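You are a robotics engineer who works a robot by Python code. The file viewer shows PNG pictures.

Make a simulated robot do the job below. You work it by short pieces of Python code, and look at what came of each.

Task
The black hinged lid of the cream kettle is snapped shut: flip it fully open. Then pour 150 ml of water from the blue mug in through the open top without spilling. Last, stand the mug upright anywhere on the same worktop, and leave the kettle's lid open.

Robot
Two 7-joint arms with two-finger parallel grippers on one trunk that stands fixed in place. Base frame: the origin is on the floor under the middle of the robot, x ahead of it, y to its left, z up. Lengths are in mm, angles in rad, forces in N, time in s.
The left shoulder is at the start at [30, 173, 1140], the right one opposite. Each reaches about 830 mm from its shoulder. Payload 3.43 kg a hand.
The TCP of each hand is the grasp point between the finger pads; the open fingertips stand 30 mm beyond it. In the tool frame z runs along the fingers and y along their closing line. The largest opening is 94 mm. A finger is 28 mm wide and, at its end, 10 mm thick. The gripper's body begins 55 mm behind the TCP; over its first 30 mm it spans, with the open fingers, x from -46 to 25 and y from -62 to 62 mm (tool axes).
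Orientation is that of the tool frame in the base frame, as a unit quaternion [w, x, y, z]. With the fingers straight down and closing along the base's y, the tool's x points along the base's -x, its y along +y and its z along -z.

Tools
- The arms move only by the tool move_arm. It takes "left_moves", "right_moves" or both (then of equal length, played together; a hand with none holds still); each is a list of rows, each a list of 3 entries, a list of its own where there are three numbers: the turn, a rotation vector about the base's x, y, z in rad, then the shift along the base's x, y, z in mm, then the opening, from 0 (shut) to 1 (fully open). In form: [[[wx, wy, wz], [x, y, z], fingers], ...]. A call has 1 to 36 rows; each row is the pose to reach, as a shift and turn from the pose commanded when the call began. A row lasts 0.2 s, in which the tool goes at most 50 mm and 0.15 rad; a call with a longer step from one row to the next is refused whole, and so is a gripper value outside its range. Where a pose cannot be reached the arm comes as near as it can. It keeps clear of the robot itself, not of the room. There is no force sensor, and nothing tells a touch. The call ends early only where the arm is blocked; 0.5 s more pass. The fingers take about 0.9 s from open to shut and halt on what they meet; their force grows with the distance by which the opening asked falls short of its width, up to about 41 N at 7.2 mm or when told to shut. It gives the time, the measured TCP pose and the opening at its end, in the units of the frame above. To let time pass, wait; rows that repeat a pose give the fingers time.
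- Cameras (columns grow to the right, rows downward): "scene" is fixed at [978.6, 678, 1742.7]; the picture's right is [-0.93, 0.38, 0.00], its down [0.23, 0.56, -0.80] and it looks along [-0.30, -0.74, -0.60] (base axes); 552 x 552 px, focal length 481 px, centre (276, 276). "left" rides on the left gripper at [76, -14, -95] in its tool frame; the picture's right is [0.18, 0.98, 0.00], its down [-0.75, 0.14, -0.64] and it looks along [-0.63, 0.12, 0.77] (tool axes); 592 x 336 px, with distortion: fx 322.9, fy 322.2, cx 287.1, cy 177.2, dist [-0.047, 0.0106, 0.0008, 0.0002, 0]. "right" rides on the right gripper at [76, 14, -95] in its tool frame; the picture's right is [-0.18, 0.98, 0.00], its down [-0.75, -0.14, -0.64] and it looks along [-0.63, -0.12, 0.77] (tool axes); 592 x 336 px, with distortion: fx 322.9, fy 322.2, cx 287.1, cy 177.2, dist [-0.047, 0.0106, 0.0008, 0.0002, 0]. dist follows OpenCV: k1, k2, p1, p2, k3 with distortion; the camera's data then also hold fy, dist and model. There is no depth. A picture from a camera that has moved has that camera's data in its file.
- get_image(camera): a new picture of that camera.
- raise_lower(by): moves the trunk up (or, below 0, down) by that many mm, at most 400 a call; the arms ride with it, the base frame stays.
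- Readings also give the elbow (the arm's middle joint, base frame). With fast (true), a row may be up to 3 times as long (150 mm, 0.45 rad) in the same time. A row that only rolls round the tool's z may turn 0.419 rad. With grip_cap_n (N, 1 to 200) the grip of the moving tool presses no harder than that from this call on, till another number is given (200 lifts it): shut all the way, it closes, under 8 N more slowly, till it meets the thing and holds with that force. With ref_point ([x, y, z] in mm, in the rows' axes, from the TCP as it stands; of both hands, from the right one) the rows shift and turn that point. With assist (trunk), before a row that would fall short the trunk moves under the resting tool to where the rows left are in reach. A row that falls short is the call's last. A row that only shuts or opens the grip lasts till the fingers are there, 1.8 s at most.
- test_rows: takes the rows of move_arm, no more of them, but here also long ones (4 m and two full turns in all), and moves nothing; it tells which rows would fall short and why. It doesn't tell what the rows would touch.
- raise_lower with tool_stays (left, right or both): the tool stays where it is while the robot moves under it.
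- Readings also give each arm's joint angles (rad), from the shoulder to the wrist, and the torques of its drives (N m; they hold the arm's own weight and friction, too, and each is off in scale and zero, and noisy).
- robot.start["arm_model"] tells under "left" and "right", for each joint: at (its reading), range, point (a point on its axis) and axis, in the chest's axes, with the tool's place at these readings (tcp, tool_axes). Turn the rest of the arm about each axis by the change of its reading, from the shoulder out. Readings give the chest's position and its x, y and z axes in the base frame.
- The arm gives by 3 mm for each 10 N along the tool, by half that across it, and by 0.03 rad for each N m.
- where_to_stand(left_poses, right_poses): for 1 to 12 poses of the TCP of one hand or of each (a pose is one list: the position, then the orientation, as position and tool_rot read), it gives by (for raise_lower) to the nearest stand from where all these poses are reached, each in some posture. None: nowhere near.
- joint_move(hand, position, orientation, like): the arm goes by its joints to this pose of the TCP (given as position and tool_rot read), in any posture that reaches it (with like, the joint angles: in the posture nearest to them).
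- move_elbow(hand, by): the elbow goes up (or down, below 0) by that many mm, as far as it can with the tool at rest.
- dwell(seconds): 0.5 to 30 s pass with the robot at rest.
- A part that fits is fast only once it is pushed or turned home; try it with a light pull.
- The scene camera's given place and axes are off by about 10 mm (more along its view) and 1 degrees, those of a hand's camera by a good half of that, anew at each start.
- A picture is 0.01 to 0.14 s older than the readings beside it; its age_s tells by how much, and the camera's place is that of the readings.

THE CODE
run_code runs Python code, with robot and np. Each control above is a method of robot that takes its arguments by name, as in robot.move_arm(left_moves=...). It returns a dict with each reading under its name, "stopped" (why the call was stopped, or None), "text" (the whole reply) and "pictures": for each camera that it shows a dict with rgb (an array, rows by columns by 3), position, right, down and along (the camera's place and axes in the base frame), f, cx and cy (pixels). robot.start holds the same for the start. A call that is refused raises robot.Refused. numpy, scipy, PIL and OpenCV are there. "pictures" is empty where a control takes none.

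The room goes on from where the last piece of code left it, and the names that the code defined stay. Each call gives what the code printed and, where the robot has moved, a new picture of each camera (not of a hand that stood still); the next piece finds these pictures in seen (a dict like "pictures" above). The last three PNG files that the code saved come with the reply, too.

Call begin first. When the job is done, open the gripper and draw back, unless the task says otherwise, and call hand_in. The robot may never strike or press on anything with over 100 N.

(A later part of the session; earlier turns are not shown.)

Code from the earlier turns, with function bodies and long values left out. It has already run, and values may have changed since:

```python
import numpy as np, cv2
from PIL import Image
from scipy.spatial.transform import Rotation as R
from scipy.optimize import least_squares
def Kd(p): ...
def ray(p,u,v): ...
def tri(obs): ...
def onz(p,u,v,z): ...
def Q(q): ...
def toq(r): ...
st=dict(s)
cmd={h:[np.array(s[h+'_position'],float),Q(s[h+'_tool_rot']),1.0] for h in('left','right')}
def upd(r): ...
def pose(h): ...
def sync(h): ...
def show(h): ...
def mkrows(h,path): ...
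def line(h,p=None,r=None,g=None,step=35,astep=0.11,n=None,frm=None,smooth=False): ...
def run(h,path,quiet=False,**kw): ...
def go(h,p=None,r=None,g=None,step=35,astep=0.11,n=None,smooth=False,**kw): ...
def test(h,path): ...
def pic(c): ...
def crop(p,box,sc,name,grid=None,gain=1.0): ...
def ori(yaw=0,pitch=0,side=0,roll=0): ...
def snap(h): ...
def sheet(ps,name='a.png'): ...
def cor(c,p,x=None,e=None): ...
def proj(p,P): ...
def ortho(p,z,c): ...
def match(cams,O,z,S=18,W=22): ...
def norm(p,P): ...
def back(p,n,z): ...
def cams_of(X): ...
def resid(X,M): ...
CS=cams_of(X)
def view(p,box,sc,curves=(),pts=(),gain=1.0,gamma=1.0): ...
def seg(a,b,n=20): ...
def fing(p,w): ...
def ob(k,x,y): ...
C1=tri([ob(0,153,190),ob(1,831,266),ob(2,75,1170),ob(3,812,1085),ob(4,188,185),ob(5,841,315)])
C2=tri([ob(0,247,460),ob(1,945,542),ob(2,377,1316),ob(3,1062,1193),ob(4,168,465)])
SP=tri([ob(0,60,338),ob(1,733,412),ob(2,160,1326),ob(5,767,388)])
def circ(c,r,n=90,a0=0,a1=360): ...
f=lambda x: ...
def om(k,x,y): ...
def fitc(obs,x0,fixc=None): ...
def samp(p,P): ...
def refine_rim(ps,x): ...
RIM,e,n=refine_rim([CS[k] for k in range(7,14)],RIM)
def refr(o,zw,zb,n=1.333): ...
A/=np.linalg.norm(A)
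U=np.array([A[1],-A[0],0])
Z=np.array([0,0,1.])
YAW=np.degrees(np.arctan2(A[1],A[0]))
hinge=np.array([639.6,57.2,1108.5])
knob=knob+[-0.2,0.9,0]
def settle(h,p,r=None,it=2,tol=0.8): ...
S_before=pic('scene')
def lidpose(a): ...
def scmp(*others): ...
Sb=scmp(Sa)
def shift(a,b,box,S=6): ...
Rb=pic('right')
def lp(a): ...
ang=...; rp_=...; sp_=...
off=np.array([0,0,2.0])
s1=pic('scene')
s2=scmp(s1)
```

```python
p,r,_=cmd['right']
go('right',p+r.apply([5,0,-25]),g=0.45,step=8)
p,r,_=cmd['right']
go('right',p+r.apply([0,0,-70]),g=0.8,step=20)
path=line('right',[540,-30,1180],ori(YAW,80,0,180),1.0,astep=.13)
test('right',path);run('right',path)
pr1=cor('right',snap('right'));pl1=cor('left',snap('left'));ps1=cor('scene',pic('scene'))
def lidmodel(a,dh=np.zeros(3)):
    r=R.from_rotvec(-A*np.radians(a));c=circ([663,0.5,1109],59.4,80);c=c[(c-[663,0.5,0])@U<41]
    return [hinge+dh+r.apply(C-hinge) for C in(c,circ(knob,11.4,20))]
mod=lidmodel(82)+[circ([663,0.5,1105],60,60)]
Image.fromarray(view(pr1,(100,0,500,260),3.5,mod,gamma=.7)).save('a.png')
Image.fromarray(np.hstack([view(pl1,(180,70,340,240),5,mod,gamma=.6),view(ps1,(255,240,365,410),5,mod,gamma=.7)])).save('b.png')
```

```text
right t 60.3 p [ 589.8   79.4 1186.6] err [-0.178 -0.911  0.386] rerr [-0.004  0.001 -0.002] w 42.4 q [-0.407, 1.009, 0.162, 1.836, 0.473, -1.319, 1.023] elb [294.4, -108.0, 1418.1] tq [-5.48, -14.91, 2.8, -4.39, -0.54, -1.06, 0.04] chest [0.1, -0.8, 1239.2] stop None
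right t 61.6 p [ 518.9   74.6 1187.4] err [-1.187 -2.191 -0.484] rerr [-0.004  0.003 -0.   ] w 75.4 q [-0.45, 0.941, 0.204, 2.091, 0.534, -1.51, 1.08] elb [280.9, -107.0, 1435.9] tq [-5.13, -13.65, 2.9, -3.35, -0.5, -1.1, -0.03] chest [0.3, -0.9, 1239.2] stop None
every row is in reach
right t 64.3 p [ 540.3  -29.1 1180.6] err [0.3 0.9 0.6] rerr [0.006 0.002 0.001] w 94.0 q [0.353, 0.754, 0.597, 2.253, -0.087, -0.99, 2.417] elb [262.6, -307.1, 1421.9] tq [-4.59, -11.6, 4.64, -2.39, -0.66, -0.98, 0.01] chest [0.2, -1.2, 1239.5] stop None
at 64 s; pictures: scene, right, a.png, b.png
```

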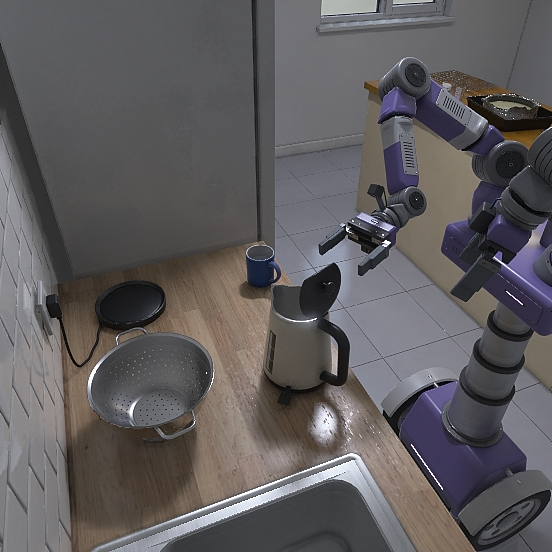

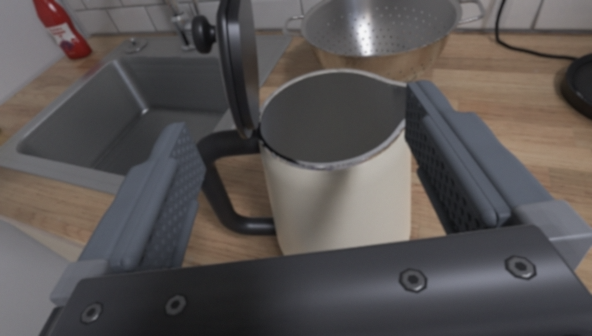

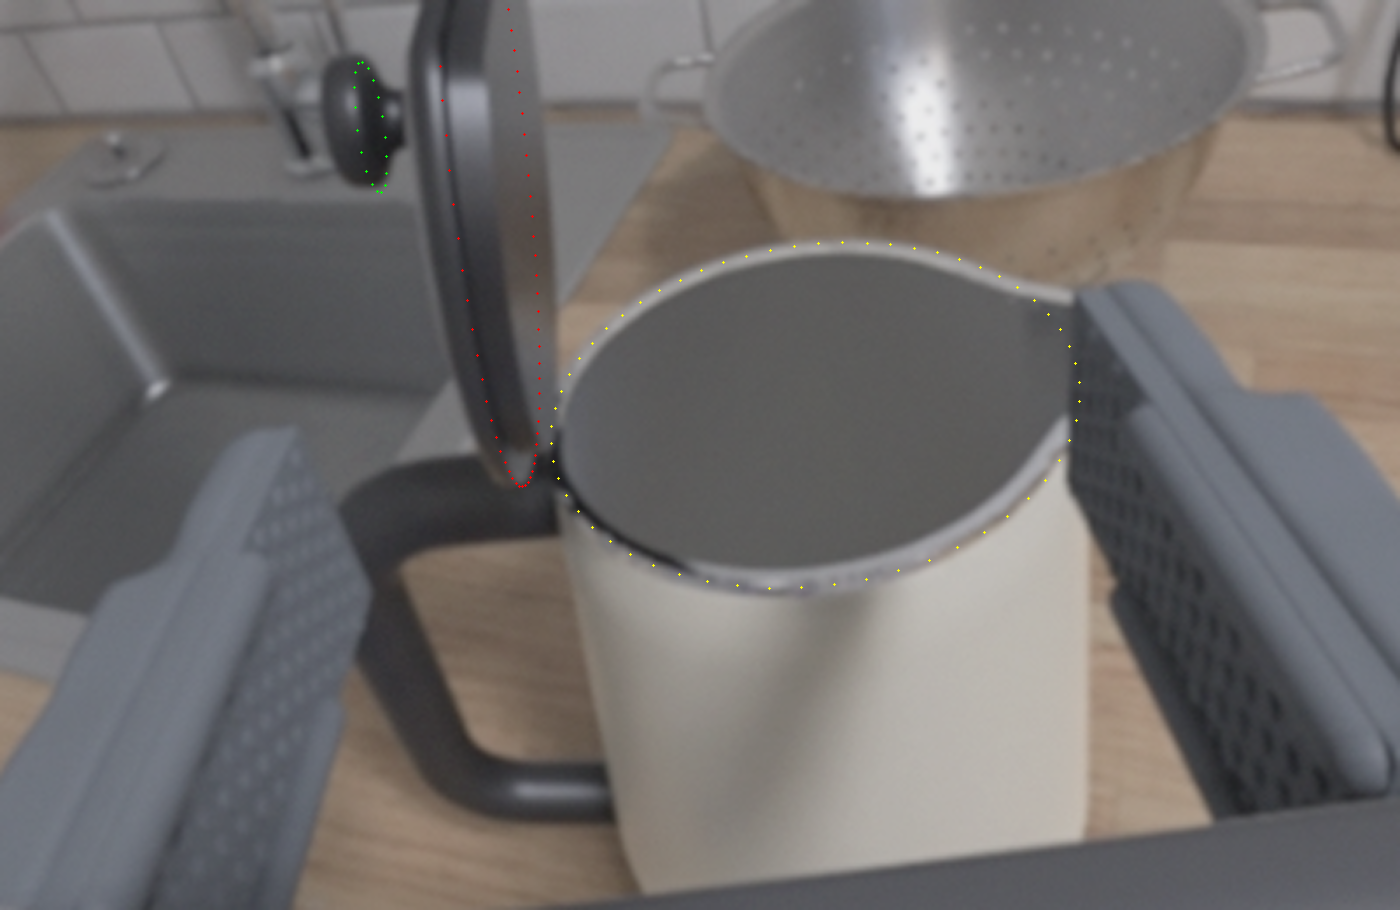

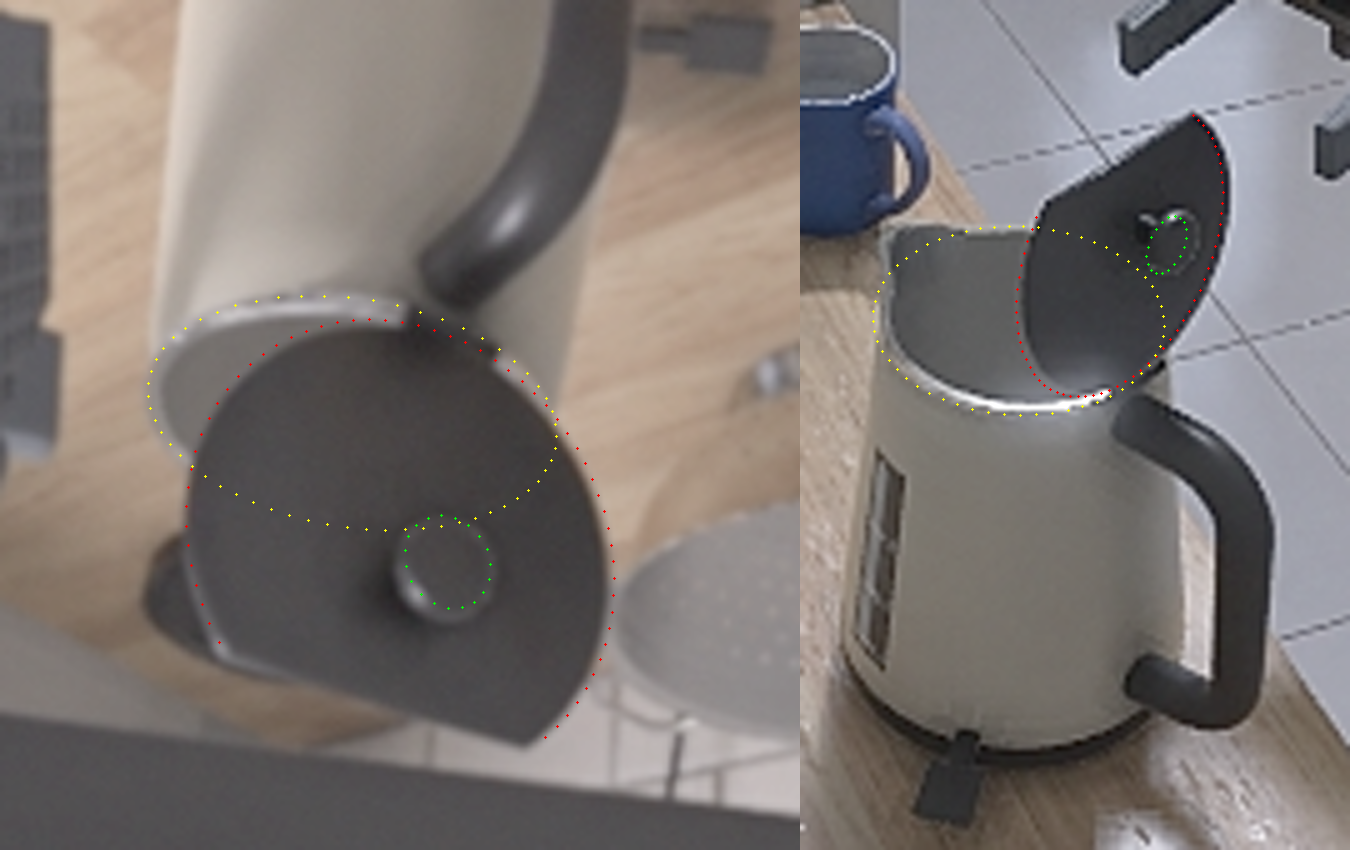

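```python
RP=ori(YAW+25,85,0,180)
def pp(u): return hinge+U*u+A*(-23)+Z*80
S0=pic('scene')
path=line('right',pp(58)-60*A,RP,0.0);path+=line('right',pp(58),frm=path[-1],step=20)
test('right',path);run('right',path)
def trk(): 
    s2=pic('scene');l2=pic('left')
    return s2,l2,(shift(S0,s2,(268,300,295,325)),shift(L0,l2,(260,215,298,228),12),shift(L0,l2,(205,115,245,150),12))
L0=pic('left')
for u in(44,41,38,35,32,29,26):
    go('right',pp(u),n=2 if u<44 else 5,quiet=True)
    s2,l2,d=trk();print(u,(pose('right')[0]-hinge)@U,*d)
    if np.linalg.norm(d[0])>1.5: break
Sp=s2;Rp=pic('right')
go('right',pp(u+14),n=8);go('right',pp(58),n=2)
s2,l2,d=trk();print(*d)
Image.fromarray(np.hstack([view(q,(250,230,380,420),4,gamma=.7) for q in(S0,Sp,s2)])).save('a.png')
Image.fromarray(Rp['rgb']).save('b.png')
```

```text
every row is in reach
right t 66.8 p [ 640.    -6.2 1186.9] err [-0.915 -1.02  -1.6  ] rerr [-0.002 -0.003  0.001] w 61.2 q [0.686, 1.264, 1.122, 1.646, -0.944, -0.113, 2.583] elb [293.7, -364.9, 1260.5] tq [-6.03, -13.68, 8.06, -0.83, -0.1, -0.97, -0.05] chest [0.5, 0.7, 1239.6] stop None
44 44.595358317211016 [-2.37   5.219] [-0.189  0.045] [-0.729  0.975]
right t 71.7 p [ 640.4   -5.7 1188.7] err [-0.515 -0.52   0.2  ] rerr [-0.002 -0.002  0.   ] w 0.2 q [0.684, 1.267, 1.127, 1.639, -0.93, -0.106, 2.567] elb [294.0, -365.8, 1257.8] tq [-6.55, -14.22, 8.25, -0.97, 0.02, -0.92, -0.01] chest [0.3, 0.3, 1239.6] stop None
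right t 72.2 p [ 640.4   -5.4 1188.8] err [-0.515 -0.22   0.3  ] rerr [-0.002 -0.002  0.   ] w 0.2 q [0.682, 1.267, 1.127, 1.639, -0.929, -0.106, 2.567] elb [294.0, -365.8, 1257.8] tq [-6.05, -14.08, 7.93, -0.67, -0.04, -1.03, -0.02] chest [0.3, 0.4, 1239.6] stop None
[-2.373  5.218] [-0.16   0.043] [-0.71   0.954]
at 72 s; pictures: scene, right, a.png, b.png
```

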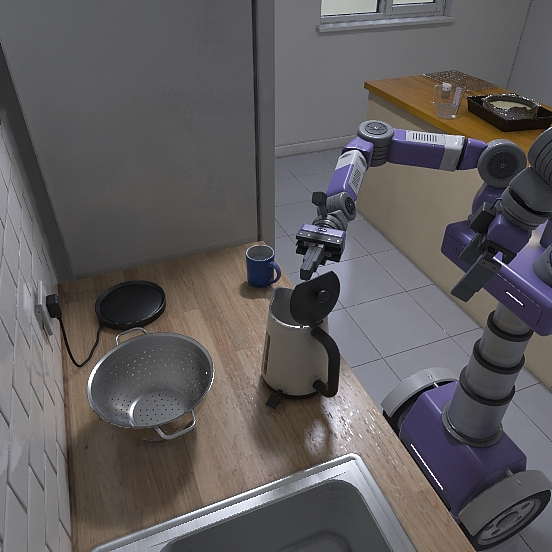

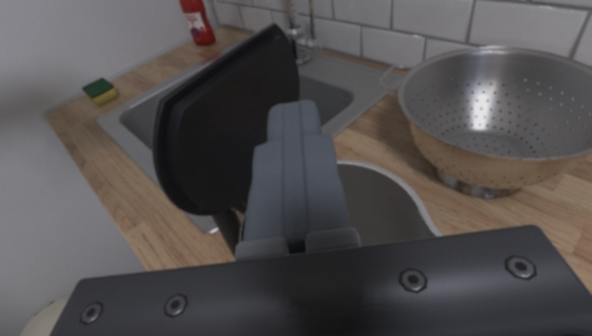

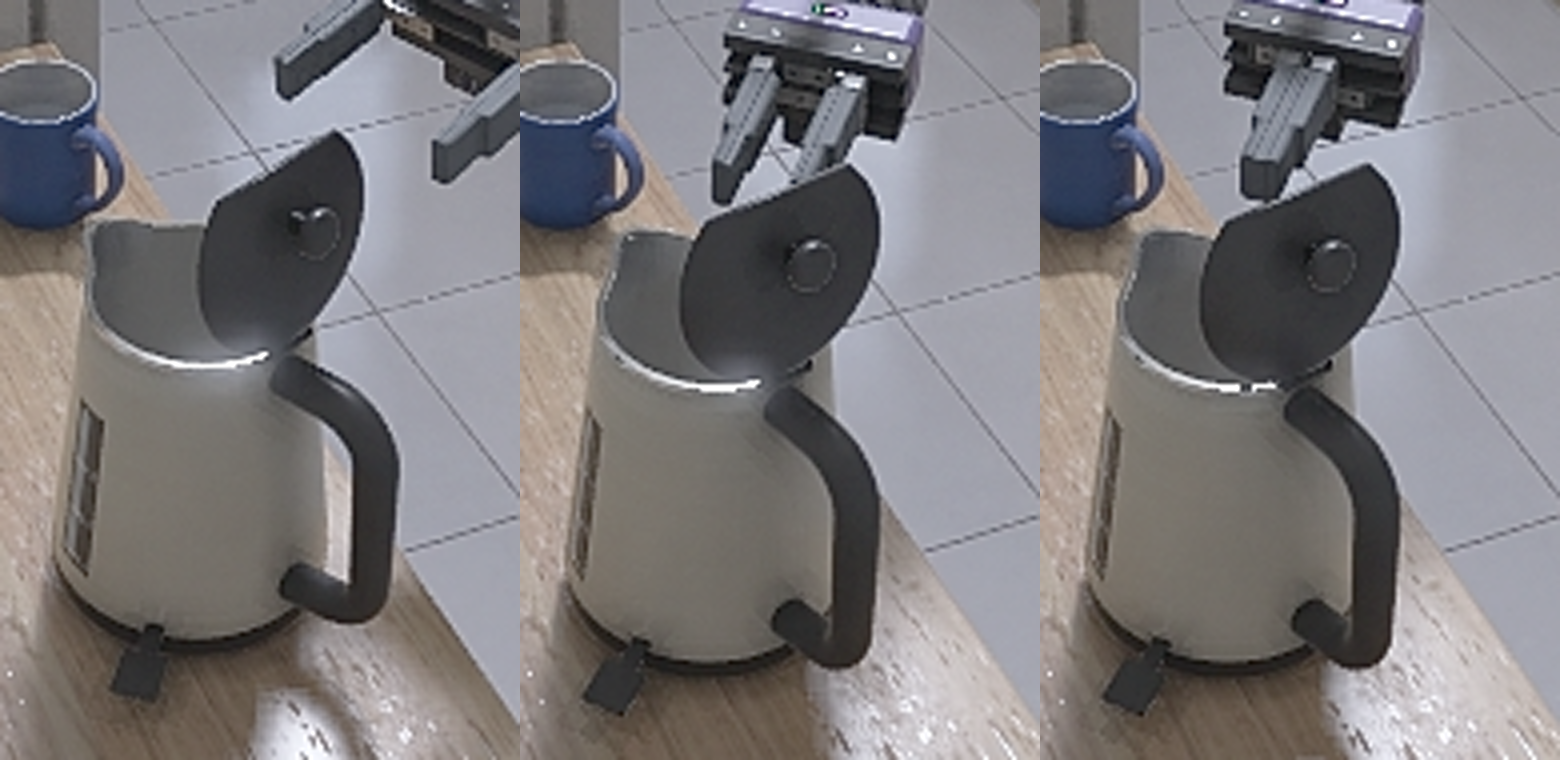

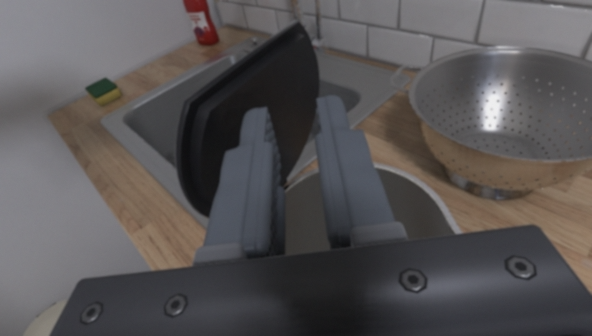

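```python
p,r,_=cmd['right']
go('right',p+r.apply([0,0,-90]),step=20,grip_cap_n=200)
go('right',g=1.0,n=1)
go('right',[560,-60,1215],ori(YAW+12,75,0,180))
pr2=cor('right',snap('right'));pl2=cor('left',snap('left'));ps2=cor('scene',pic('scene'))
Image.fromarray(view(pr2,(100,0,500,260),3.5,mod,gamma=.7)).save('a.png')
Image.fromarray(np.hstack([view(pl2,(190,70,350,240),5,mod,gamma=.6),view(ps2,(255,240,365,410),5,mod,gamma=.7)])).save('b.png')
```

```text
right t 73.7 p [ 580.8  -73.5 1198.2] err [ 0.065 -1.861  1.856] rerr [-0.004 -0.002 -0.001] w 0.2 q [0.974, 1.192, 1.237, 1.909, -0.929, -0.086, 2.536] elb [228.0, -430.2, 1261.0] tq [-5.84, -11.99, 7.65, -0.64, -0.02, -1.1, -0.05] chest [0.1, 0.3, 1239.6] stop None
right t 74.8 p [ 578.7  -72.6 1197. ] err [-2.035 -0.961  0.656] rerr [-0.004 -0.002 -0.001] w 93.9 q [0.972, 1.192, 1.236, 1.909, -0.927, -0.086, 2.534] elb [228.0, -430.2, 1261.0] tq [-4.96, -12.41, 7.96, -0.16, -0.01, -1.0, -0.03] chest [0.3, 0.4, 1239.6] stop None
right t 75.8 p [ 561.   -59.6 1217.3] err [1.  0.4 2.3] rerr [ 0.006 -0.    -0.005] w 93.9 q [0.635, 0.665, 0.819, 2.107, -0.33, -0.457, 2.517] elb [222.2, -359.6, 1423.8] tq [-4.91, -11.75, 5.12, -3.64, -0.19, -0.92, -0.07] chest [-0.1, 0.5, 1239.3] stop None
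at 76 s; pictures: scene, right, a.png, b.png
```

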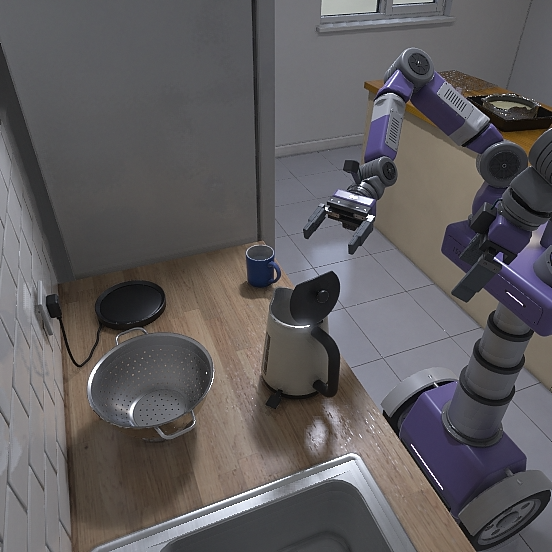

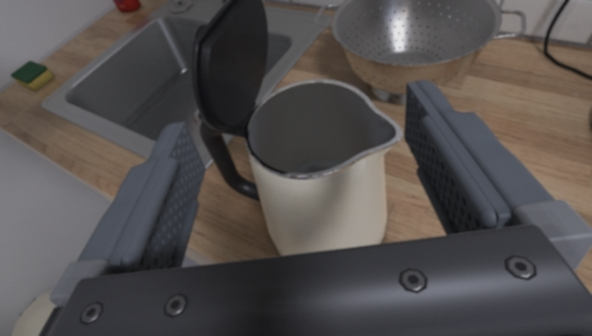

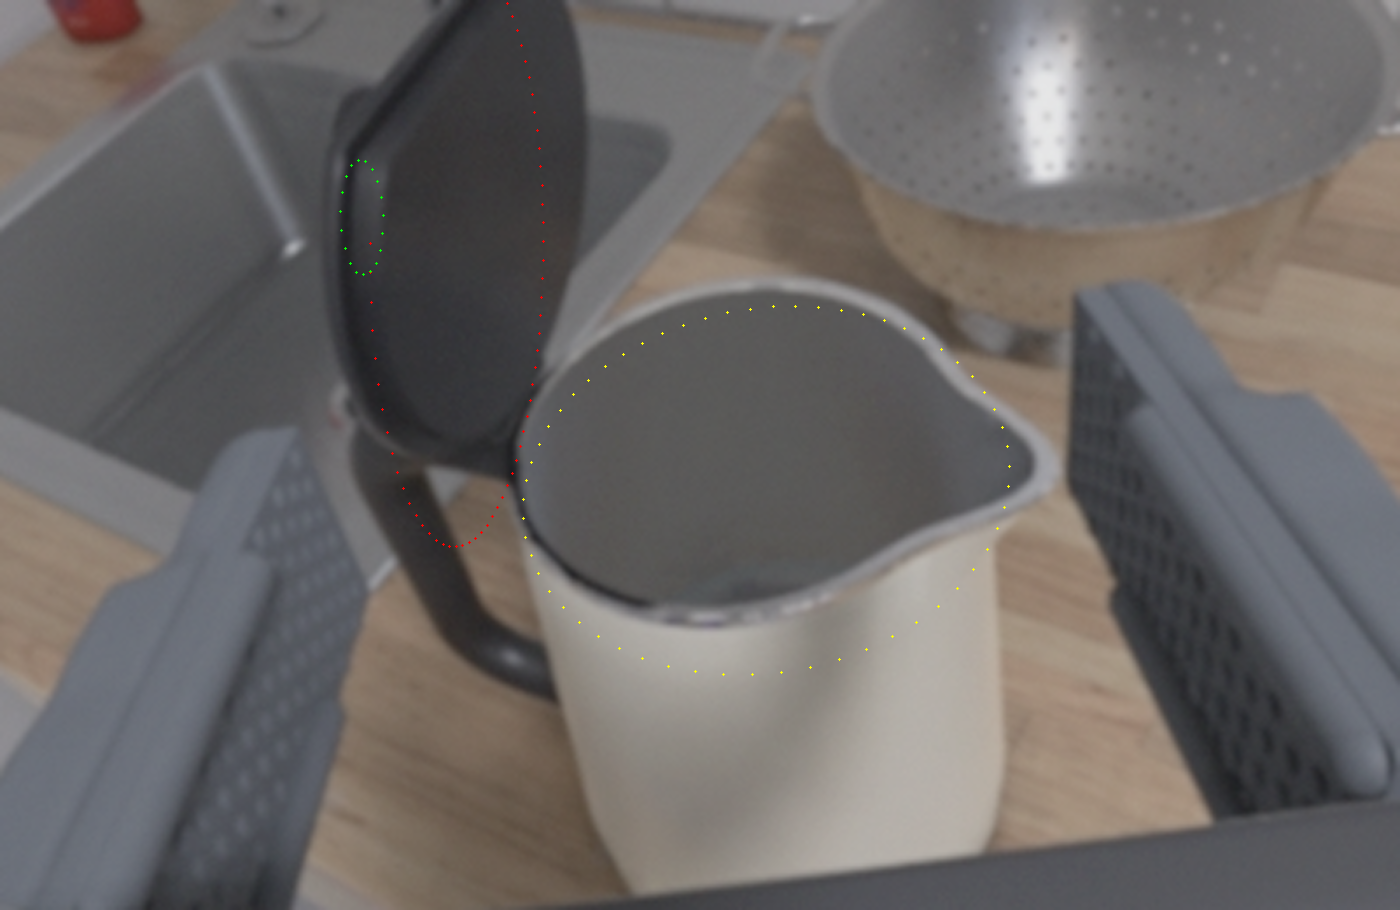

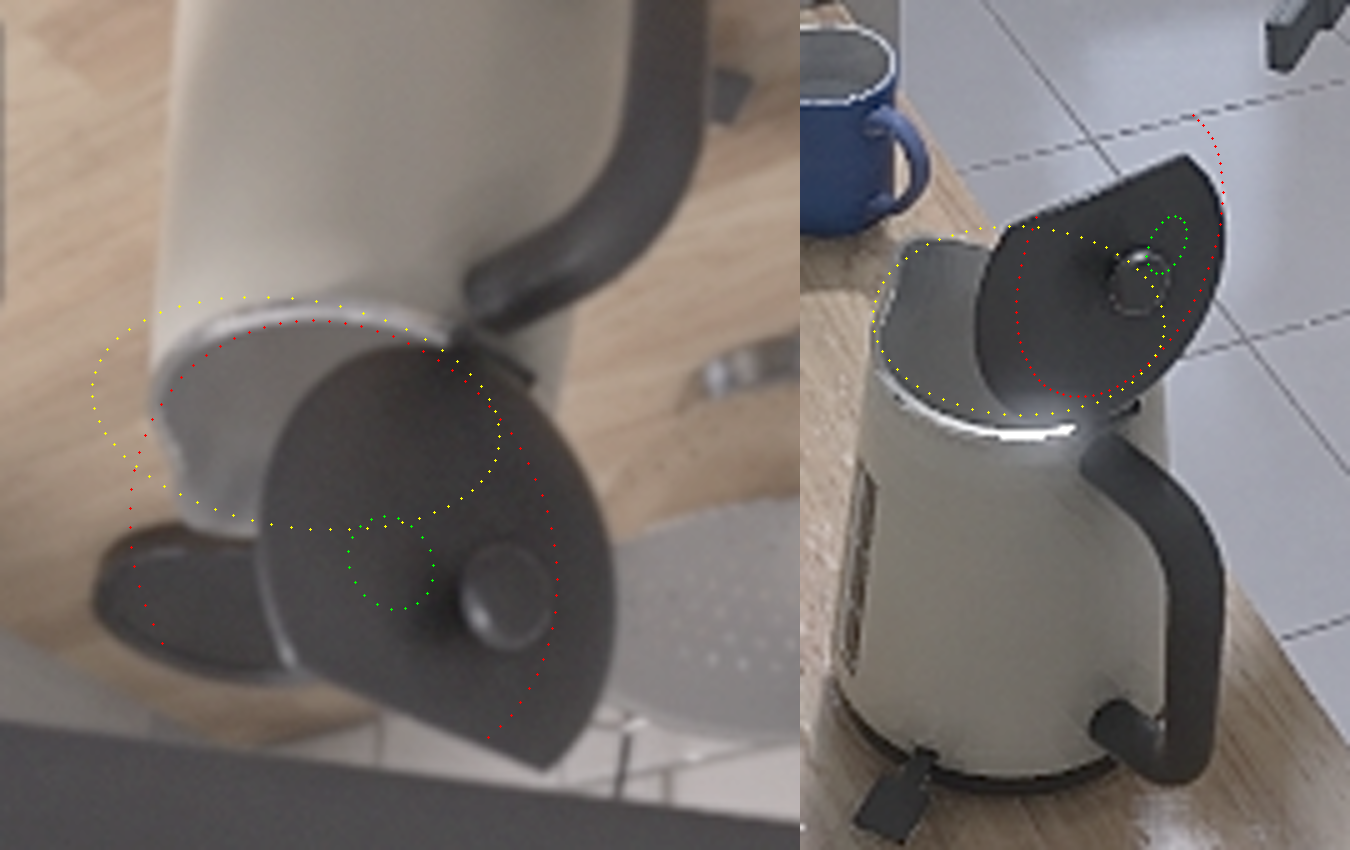

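```python
def oL(p,x0,x,y): return (p,x0+(x+.5)/5-.5,70+(y+.5)/5-.5)
def oS(p,x,y): return (p,255+(x-800+.5)/5-.5,240+(y+.5)/5-.5)
def oR(p,x,y): return (p,100+(x+.5)/3.5-.5,(y+.5)/3.5-.5)
K0=np.array([663,0.,1105])
def kfit(obs,rimobs):
    def T(x,P,lid):
        if lid: P=hinge+R.from_rotvec(-A*np.radians(x[3])).apply(P-hinge)
        return K0+R.from_rotvec([0,0,np.radians(x[2])]).apply(P-K0)+[x[0],x[1],0]
    def f(x):
        r=[]
        for P,lid,o in obs:
            c,d=ray(*o);r+=list(np.cross(T(x,np.array(P),lid)-c,d))
        for o in rimobs: r.append(np.hypot(*(onz(*o,x[4])[:2]-K0[:2]-x[:2]))-x[5])
        return r
    so=least_squares(f,[0,0,0,82,1105,58]);return so.x,np.std(so.fun)
obs=[(knob,1,oL(pl2,190,507,596)),(knob,1,oS(ps2,1139,281)),(C1[0],1,oL(pl2,190,297,668)),(C2[0],1,oL(pl2,190,546,771)),(C1[0],1,oS(ps2,1187,155)),(C2[0],1,oS(ps2,1010,226)),(C1[0],1,oR(pr2,337,152)),(SP[0],0,oR(pr2,1055,470)),(SP[0],0,oS(ps2,905,241))]
ro=[oR(pr2,*q) for q in[(770,285),(620,327),(522,440),(560,562),(720,617),(850,583),(900,315)]]+[oL(pl2,190,*q) for q in[(320,315),(200,343),(157,405),(420,335)]]+[oS(ps2,*q) for q in[(1030,433),(920,400)]]
KF,e=kfit(obs,ro);print('now',KF,e)
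obs1=[(knob,1,oL(pl1,180,445,570)),(knob,1,oS(ps1,1172,242)),(C1[0],1,oL(pl1,180,222,657)),(C2[0],1,oL(pl1,180,528,746)),(C1[0],1,oS(ps1,1194,113)),(C2[0],1,oS(ps1,1043,203)),(knob,1,oR(pr1,355,120)),(SP[0],0,oS(ps1,882,226))]
ro1=[oR(pr1,*q) for q in[(840,246),(660,298),(562,430),(620,540),(800,580),(950,535)]]+[oL(pl1,180,*q) for q in[(300,308),(190,335),(157,390)]]+[oS(ps1,*q) for q in[(1030,406),(920,365)]]
print('before',kfit(obs1,ro1))
```

```text
now [   9.228   11.688  -10.538   81.979 1105.856   56.105] 1.5927368225068097
before (array([  -1.064,   -0.017,   -0.187,   80.864, 1106.46 ,   56.629]), np.float64(1.673828669470052))
at 76 s; pictures: none, as the robot has not moved
```

```python
def setk(x):
    global Rk,Kc,A2,U2,hinge2
    Rk=R.from_rotvec([0,0,np.radians(x[2])]);Kc=K0+[x[0],x[1],1];A2=Rk.apply(A);U2=Rk.apply(U);hinge2=K0+Rk.apply(hinge-K0)+[x[0],x[1],0]
    return [K0+Rk.apply(C-K0)+[x[0],x[1],0] for C in lidmodel(x[3])]+[circ(Kc,57,60),K0+Rk.apply(SP[0]-K0)[None]+[x[0],x[1],0]]
mod2=setk(KF)
Image.fromarray(view(pr2,(100,0,500,260),3.5,mod2,pts=[mod2[-1]],gamma=.7)).save('a.png')
Image.fromarray(np.hstack([view(pl2,(190,70,350,240),5,mod2,gamma=.6),view(ps2,(255,240,365,410),5,mod2,pts=[mod2[-1]],gamma=.7)])).save('b.png')
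go('right',g=0.0,n=1)
```

```text
right t 77.2 p [ 561.5  -59.4 1216.8] err [1.5 0.6 1.8] rerr [ 0.006 -0.    -0.005] w 0.2 q [0.63, 0.667, 0.817, 2.107, -0.326, -0.457, 2.515] elb [221.2, -354.4, 1427.4] tq [-4.79, -11.41, 5.48, -3.64, -0.26, -0.96, 0.0] chest [-0.2, 0.7, 1239.4] stop None
at 77 s; pictures: scene, right, a.png, b.png
```

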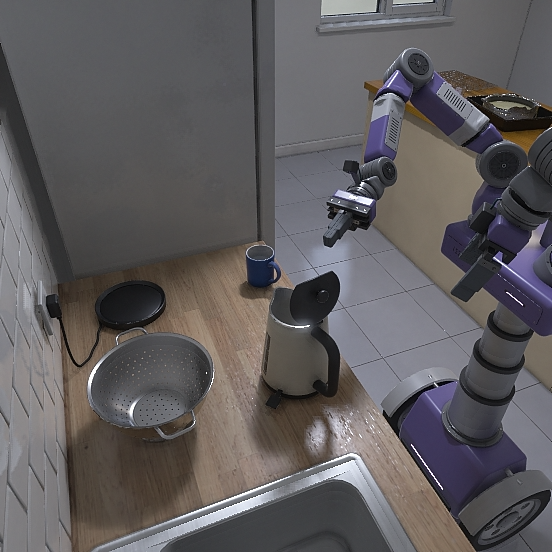

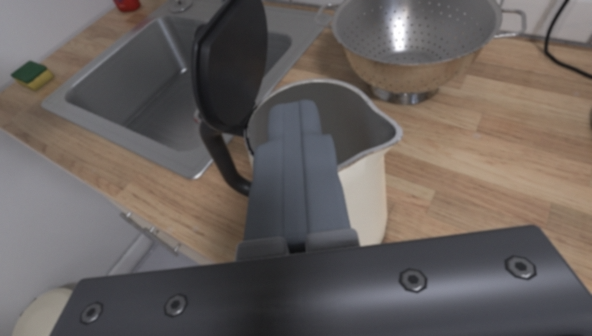

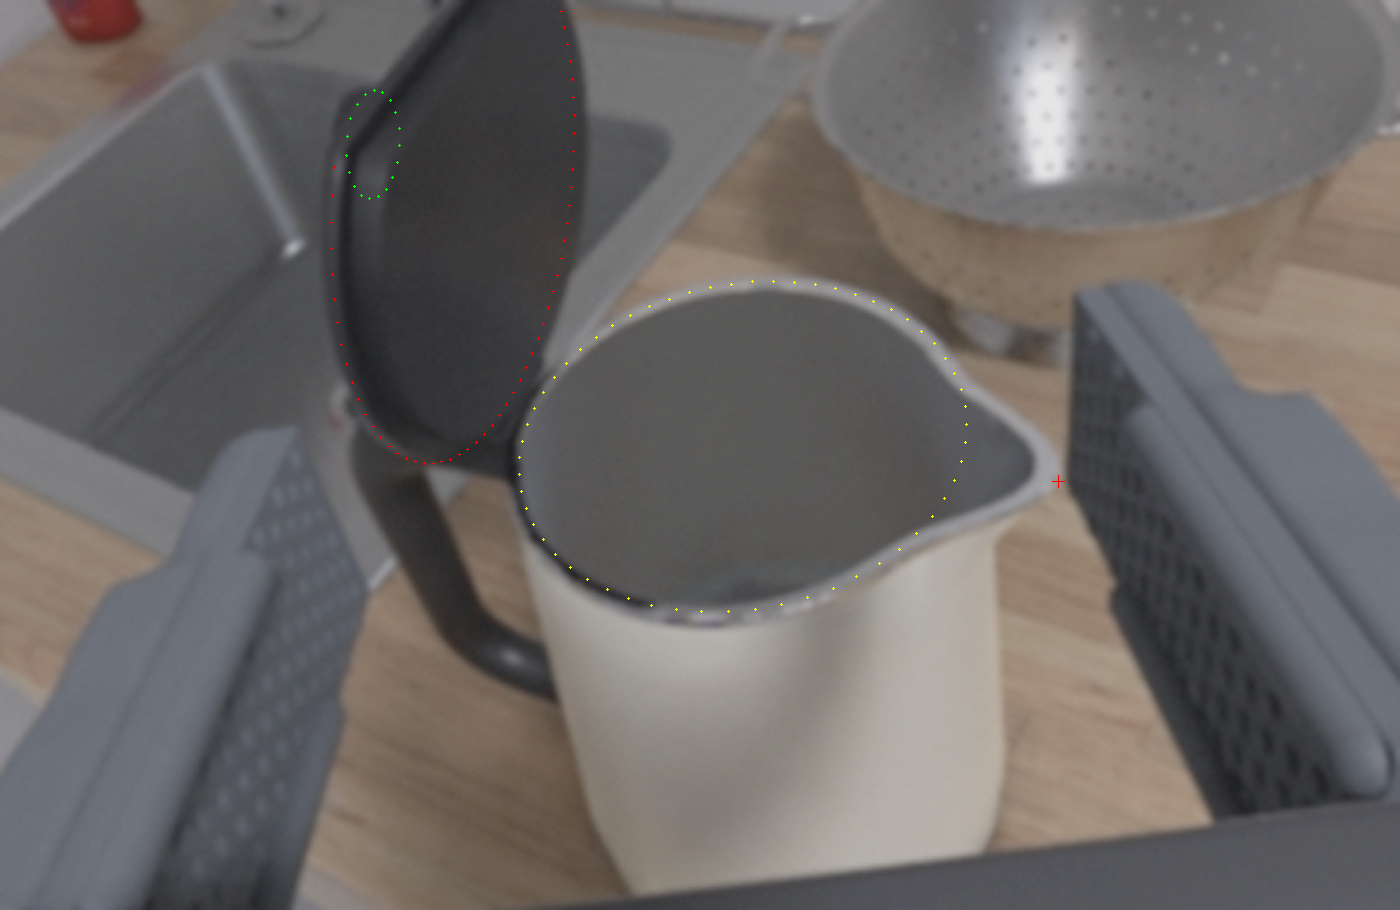

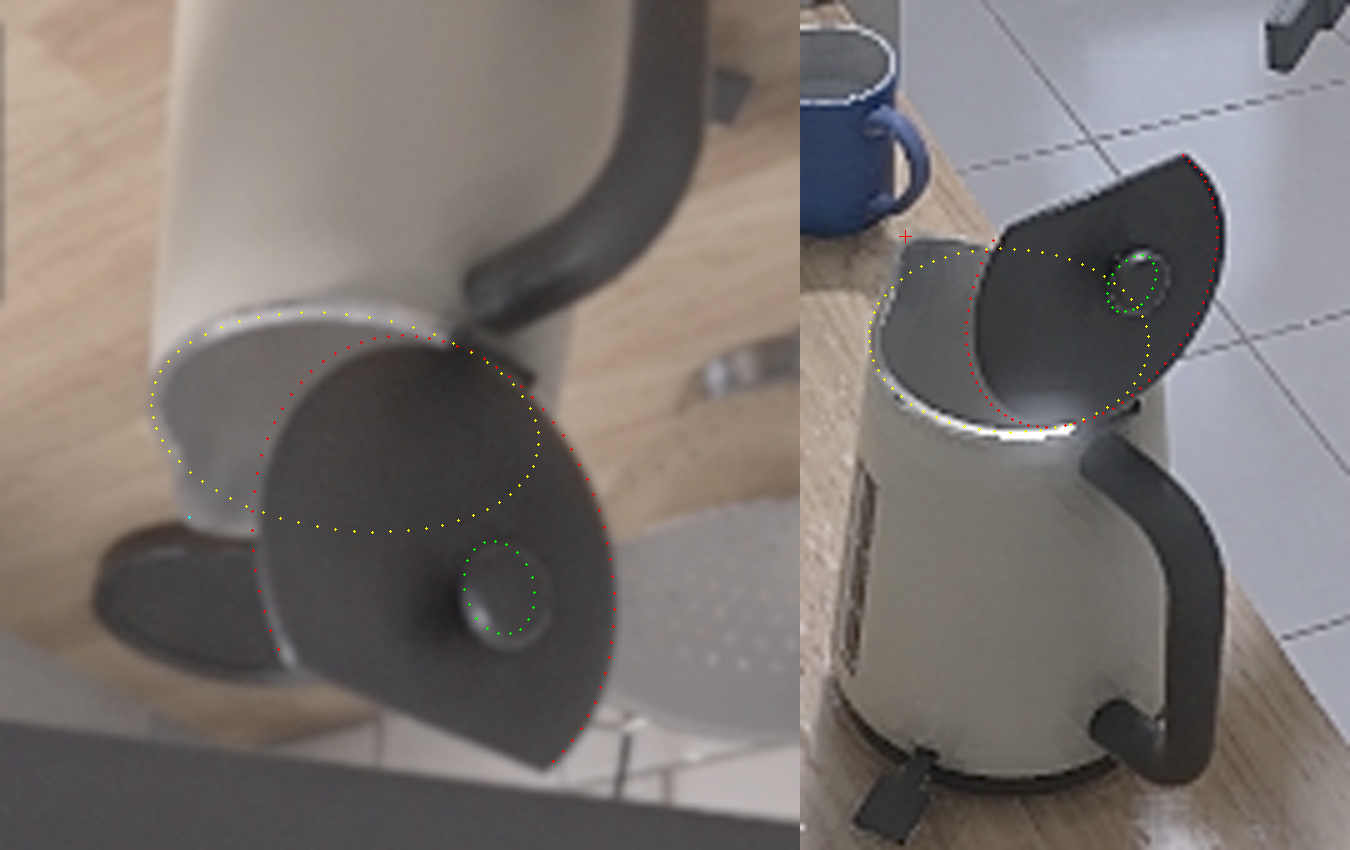

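```python
assert st['right_grip_width']<2
YAW2=YAW+KF[2]
RP=ori(YAW2+25,85,0,180)
def pp(u): return hinge2+U2*u+A2*(-18)+Z*80
path=line('right',pp(62)-60*A2,RP,0.0);path+=line('right',pp(58),frm=path[-1],step=20)
run('right',path)
S0=pic('scene');L0=pic('left')
def trk(): 
    s2=pic('scene');l2=pic('left')
    return s2,l2,(shift(S0,s2,(266,305,295,332)),shift(L0,l2,(275,208,312,228),12),shift(L0,l2,(216,120,250,150),12))
for u in(47,44,41,38,35,32,29,26):
    go('right',pp(u),n=2 if u<47 else 4,quiet=True)
    s2,l2,d=trk();print(u,(pose('right')[0]-hinge2)@U2,*d)
    if np.linalg.norm(d[0])>1.2: break
Sp=s2;Rp=pic('right')
go('right',pp(u+14),n=8);go('right',pp(58),n=2)
s2,l2,d=trk();print(*d)
Image.fromarray(np.hstack([view(q,(250,230,380,420),4,gamma=.7) for q in(S0,Sp,s2)])).save('a.png')
Image.fromarray(Rp['rgb']).save('b.png')
```

```text
right t 79.0 p [ 655.2   11.2 1189. ] err [ 0.746 -0.5    0.5  ] rerr [ 0.001 -0.     0.002] w 0.2 q [0.45, 1.082, 0.808, 1.676, -0.538, -0.459, 2.489] elb [305.3, -317.9, 1322.9] tq [-6.21, -15.16, 6.9, -2.13, -0.22, -1.07, -0.06] chest [0.0, 0.5, 1239.1] stop None
47 48.82426194357943 [-0.021 -0.017] [-0.033 -0.032] [ 0.531 -0.156]
44 45.81305604375136 [-0.024 -0.017] [ 0.085 -0.059] [ 0.785 -0.126]
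41 42.19652716974622 [-0.029 -0.017] [ 0.028 -0.045] [ 1.09 -0.12]
38 39.045009173040086 [-0.031 -0.021] [ 0.109 -0.064] [ 1.446 -0.108]
35 38.00405381020042 [-0.042 -0.013] [ 0.422 -0.105] [ 1.646 -0.366]
32 35.89716520084103 [-0.195  0.144] [ 1.474 -0.154] [ 3.588 -0.814]
29 32.960892952053264 [1.094 0.755] [ 3.216 -0.413] [ 4.479 -0.738]
right t 86.2 p [ 653.4   25.8 1189.3] err [ 2.142 -0.556  0.8  ] rerr [ 0.001 -0.     0.002] w 0.2 q [0.41, 1.084, 0.791, 1.679, -0.482, -0.487, 2.454] elb [312.6, -305.7, 1327.5] tq [-6.51, -14.27, 7.15, -2.8, -0.39, -0.88, 0.02] chest [0.4, 0.4, 1239.1] stop None
right t 87.0 p [ 652.8   12.1 1188.8] err [-1.654  0.4    0.3  ] rerr [ 0.001 -0.     0.002] w 0.2 q [0.452, 1.086, 0.815, 1.679, -0.522, -0.461, 2.466] elb [305.9, -317.4, 1323.9] tq [-5.96, -14.15, 7.24, -2.83, -0.37, -0.94, 0.0] chest [0.5, 0.4, 1239.1] stop None
[-0.06  0.02] [ 0.226 -0.085] [0.17  0.035]
at 87 s; pictures: scene, right, a.png, b.png
```

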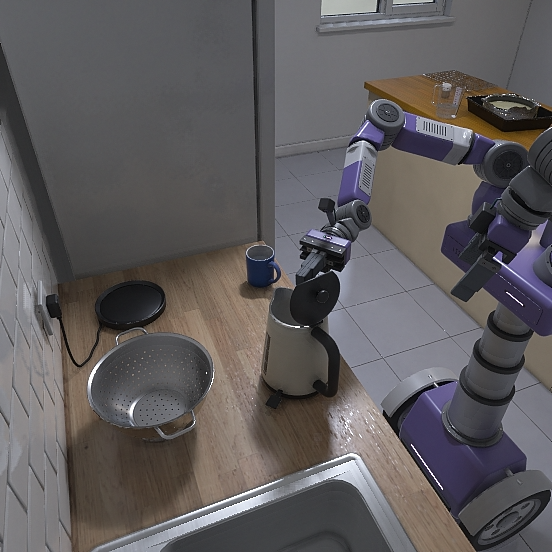

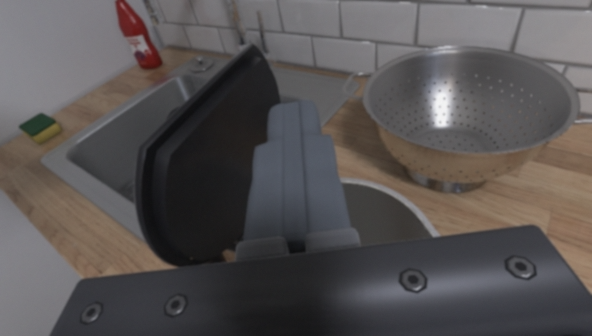

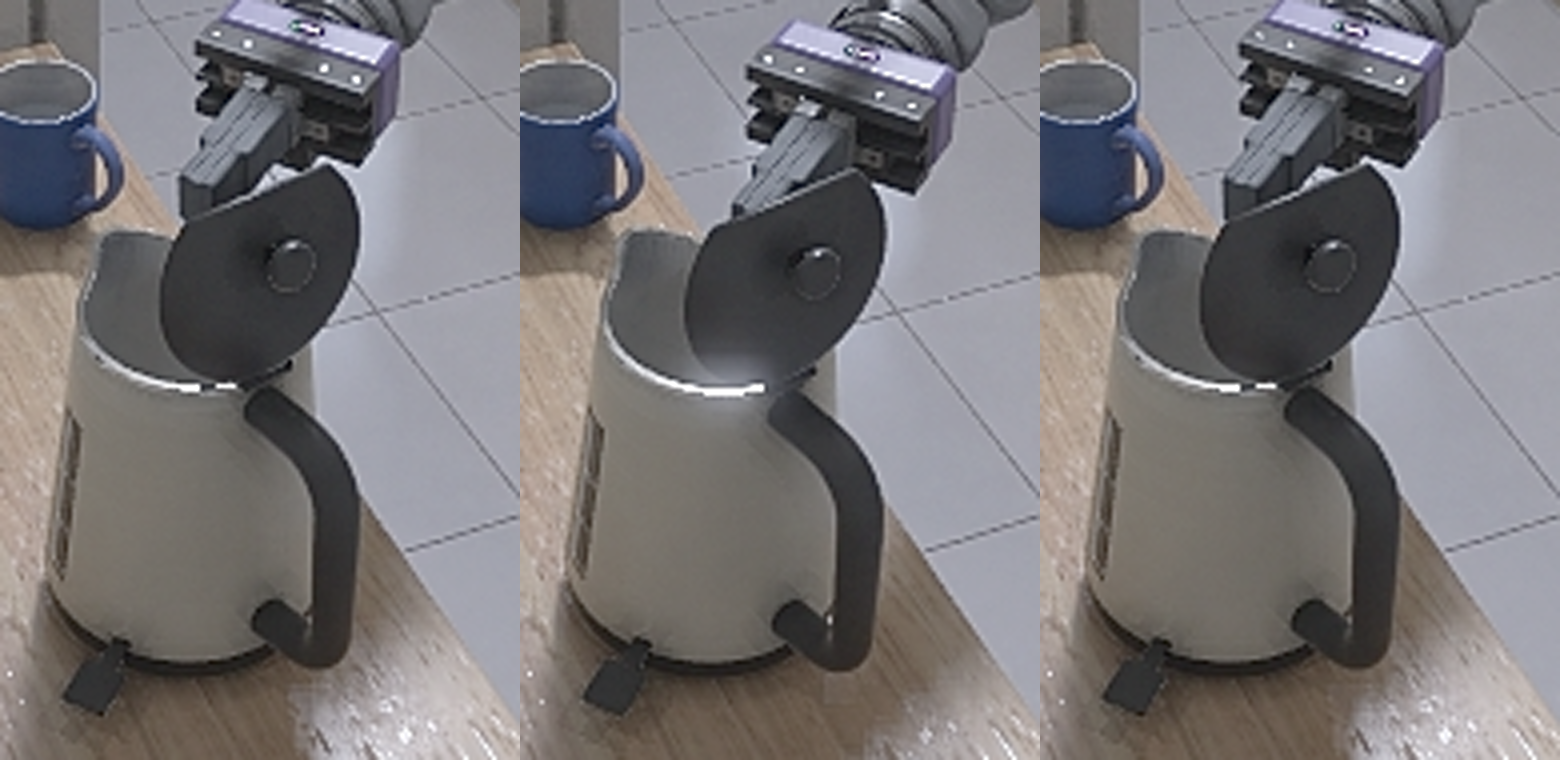

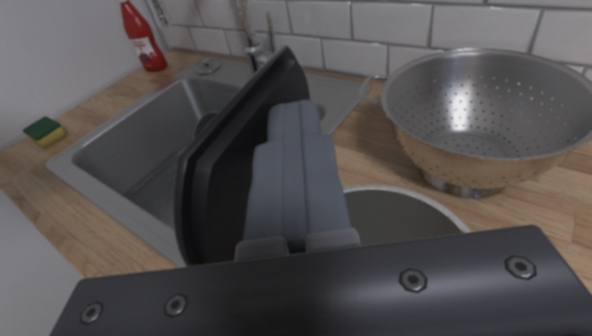

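```python
hp=tri([(CS[7],140+788/4,290/4),(CS[10],959-592,425-336),(CS[9],293,384-336),(CS[13],358,1080-1008)]);print(hp,np.degrees(np.arctan2(*(hp[0][:2]-RIM[:2])[::-1])),np.hypot(*(hp[0][:2]-RIM[:2])))
p,r,_=cmd['right']
go('right',p+r.apply([0,0,-110]),step=25)
go('right',g=1.0,n=1)
path=line('right',[540,-200,1190],ori(35,40,0,180));path+=line('right',[570,-300,1140],ori(35,5,0,180),frm=path[-1])
path+=line('right',[600,-335,1090],ori(140,0,0,180),frm=path[-1],astep=.14)
path+=line('right',[*RIM[:2],1060],ori(140,0,0,180),frm=path[-1])
t=test('right',path)
if 'every row' in t['text']:
    run('right',path);p=cor('right',snap('right'))
    Image.fromarray(view(p,(100,0,500,260),3.5,[circ(RIM[:3],37),circ([*RIM[:2],971.5],34.6)],gamma=.8)).save('a.png')
```

```text
(array([ 595.637, -272.087,  974.982]), [4.9, 2.2, 1.4, 1.8]) 114.53599153739664 74.19042856355117
right t 88.5 p [ 568.   -56.  1198.5] err [ 0.715 -1.294  0.413] rerr [ 0.    -0.002  0.   ] w 0.2 q [0.74, 0.885, 0.89, 2.077, -0.592, -0.576, 2.51] elb [244.1, -386.2, 1361.6] tq [-5.48, -11.72, 6.69, -2.35, -0.44, -0.89, 0.02] chest [-0.7, -0.8, 1240.2] stop None
right t 89.8 p [ 568.   -55.5 1198.6] err [ 0.715 -0.794  0.513] rerr [ 0.    -0.002  0.003] w 93.9 q [0.74, 0.885, 0.89, 2.077, -0.592, -0.576, 2.51] elb [244.1, -386.2, 1361.6] tq [-4.85, -12.25, 6.54, -2.11, -0.36, -0.99, -0.01] chest [-0.6, -0.7, 1240.2] stop None
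every row is in reach
right t 96.2 p [ 626.1 -339.8 1060.6] err [-0.346 -0.222  0.6  ] rerr [0.003 0.008 0.002] w 93.9 q [0.372, 1.26, 0.627, 0.457, -0.942, 1.478, 0.616] elb [333.0, -289.4, 1273.4] tq [-7.08, -19.12, 2.06, -3.39, -0.03, -0.09, 0.02] chest [-0.1, 0.7, 1241.1] stop None
at 96 s; pictures: scene, right, a.png
```

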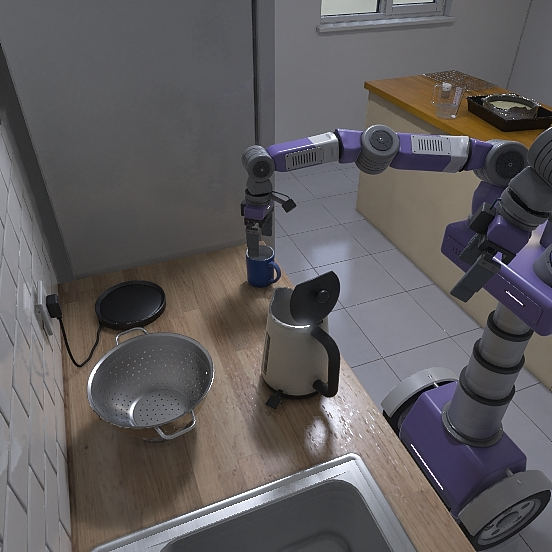

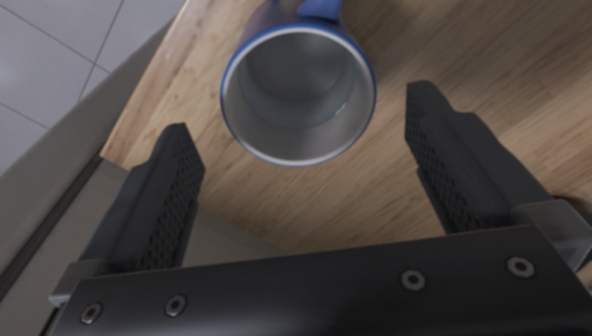

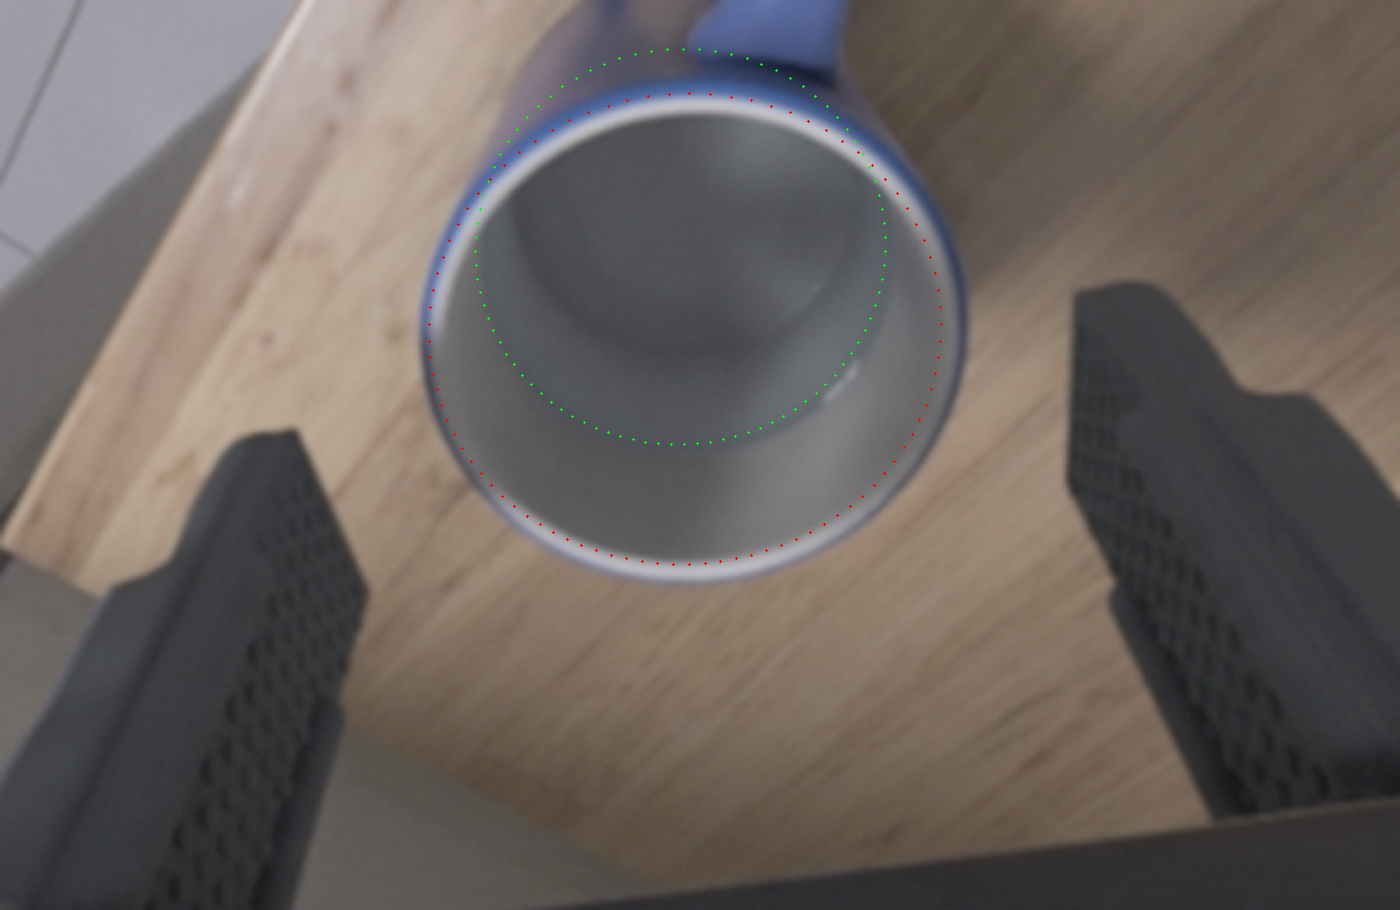

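```python
def rimfit(p,x,free=(0,1,2)):
    x=np.array(x,float)
    for W in(6,3.5,3.5):
        obs=[]
        for a in np.radians(np.arange(0,360,6)):
            rr=np.arange(-W,W,.1)+x[3]
            P=np.array(x[:3])+np.outer(rr,[np.cos(a),np.sin(a),0])
            v=samp(p,P)[:,1];i=v.argmax()
            if 8<i<len(rr)-8 and v[i]-max(v[0],v[-1])>12:
                u=proj(p,P[i])[0]
                if u[1]>2: obs.append((p,*u))
        def f(y):
            z=x.copy();z[list(free)]=y
            return [np.hypot(*(onz(*o,z[2])[:2]-z[:2]))-z[3] for o in obs]
        so=least_squares(f,x[list(free)],loss='soft_l1',f_scale=.3);x[list(free)]=so.x
    return x,np.std(so.fun),len(obs)
x,e,n=rimfit(p,RIM);print(x,e,n)
mc=(x[:2]+RIM[:2])/2
RT=ori(140,0,0,180)
go('right',[*mc,1000],RT,step=12,smooth=True);settle('right',[*mc,1000],it=1,tol=1.2)
p=cor('right',snap('right'));x,e,n=rimfit(p,x);print(x,e,n);Pclose=p;Xclose=x
Image.fromarray(view(p,(100,20,500,280),3.5,[circ(x[:3],37),circ([*x[:2],x[2]-34.5],34.6)],gamma=.8)).save('a.png')
```

```text
[ 627.848 -339.709 1006.972   37.025] 0.12322864205269402 40
right t 98.0 p [ 626.7 -340.7 1001.7] err [-0.447 -1.057  1.7  ] rerr [-0.001  0.004 -0.002] w 93.9 q [0.384, 1.37, 0.597, 0.4, -0.941, 1.396, 0.592] elb [338.1, -279.3, 1239.3] tq [-6.74, -18.47, 1.8, -3.29, 0.02, -0.06, 0.02] chest [-0.6, 0.6, 1241.1] stop None
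right t 98.7 p [ 627.9 -339.   998.6] err [ 0.306 -0.413  0.3  ] rerr [-0.001  0.004 -0.002] w 93.9 q [0.38, 1.377, 0.595, 0.394, -0.941, 1.395, 0.593] elb [333.6, -279.9, 1236.2] tq [-7.19, -18.24, 1.73, -3.75, 0.06, -0.04, 0.01] chest [-1.0, 0.9, 1240.0] stop None
[ 626.253 -338.733 1005.305   37.025] 0.2632975866958767 38
at 99 s; pictures: scene, right, a.png
```

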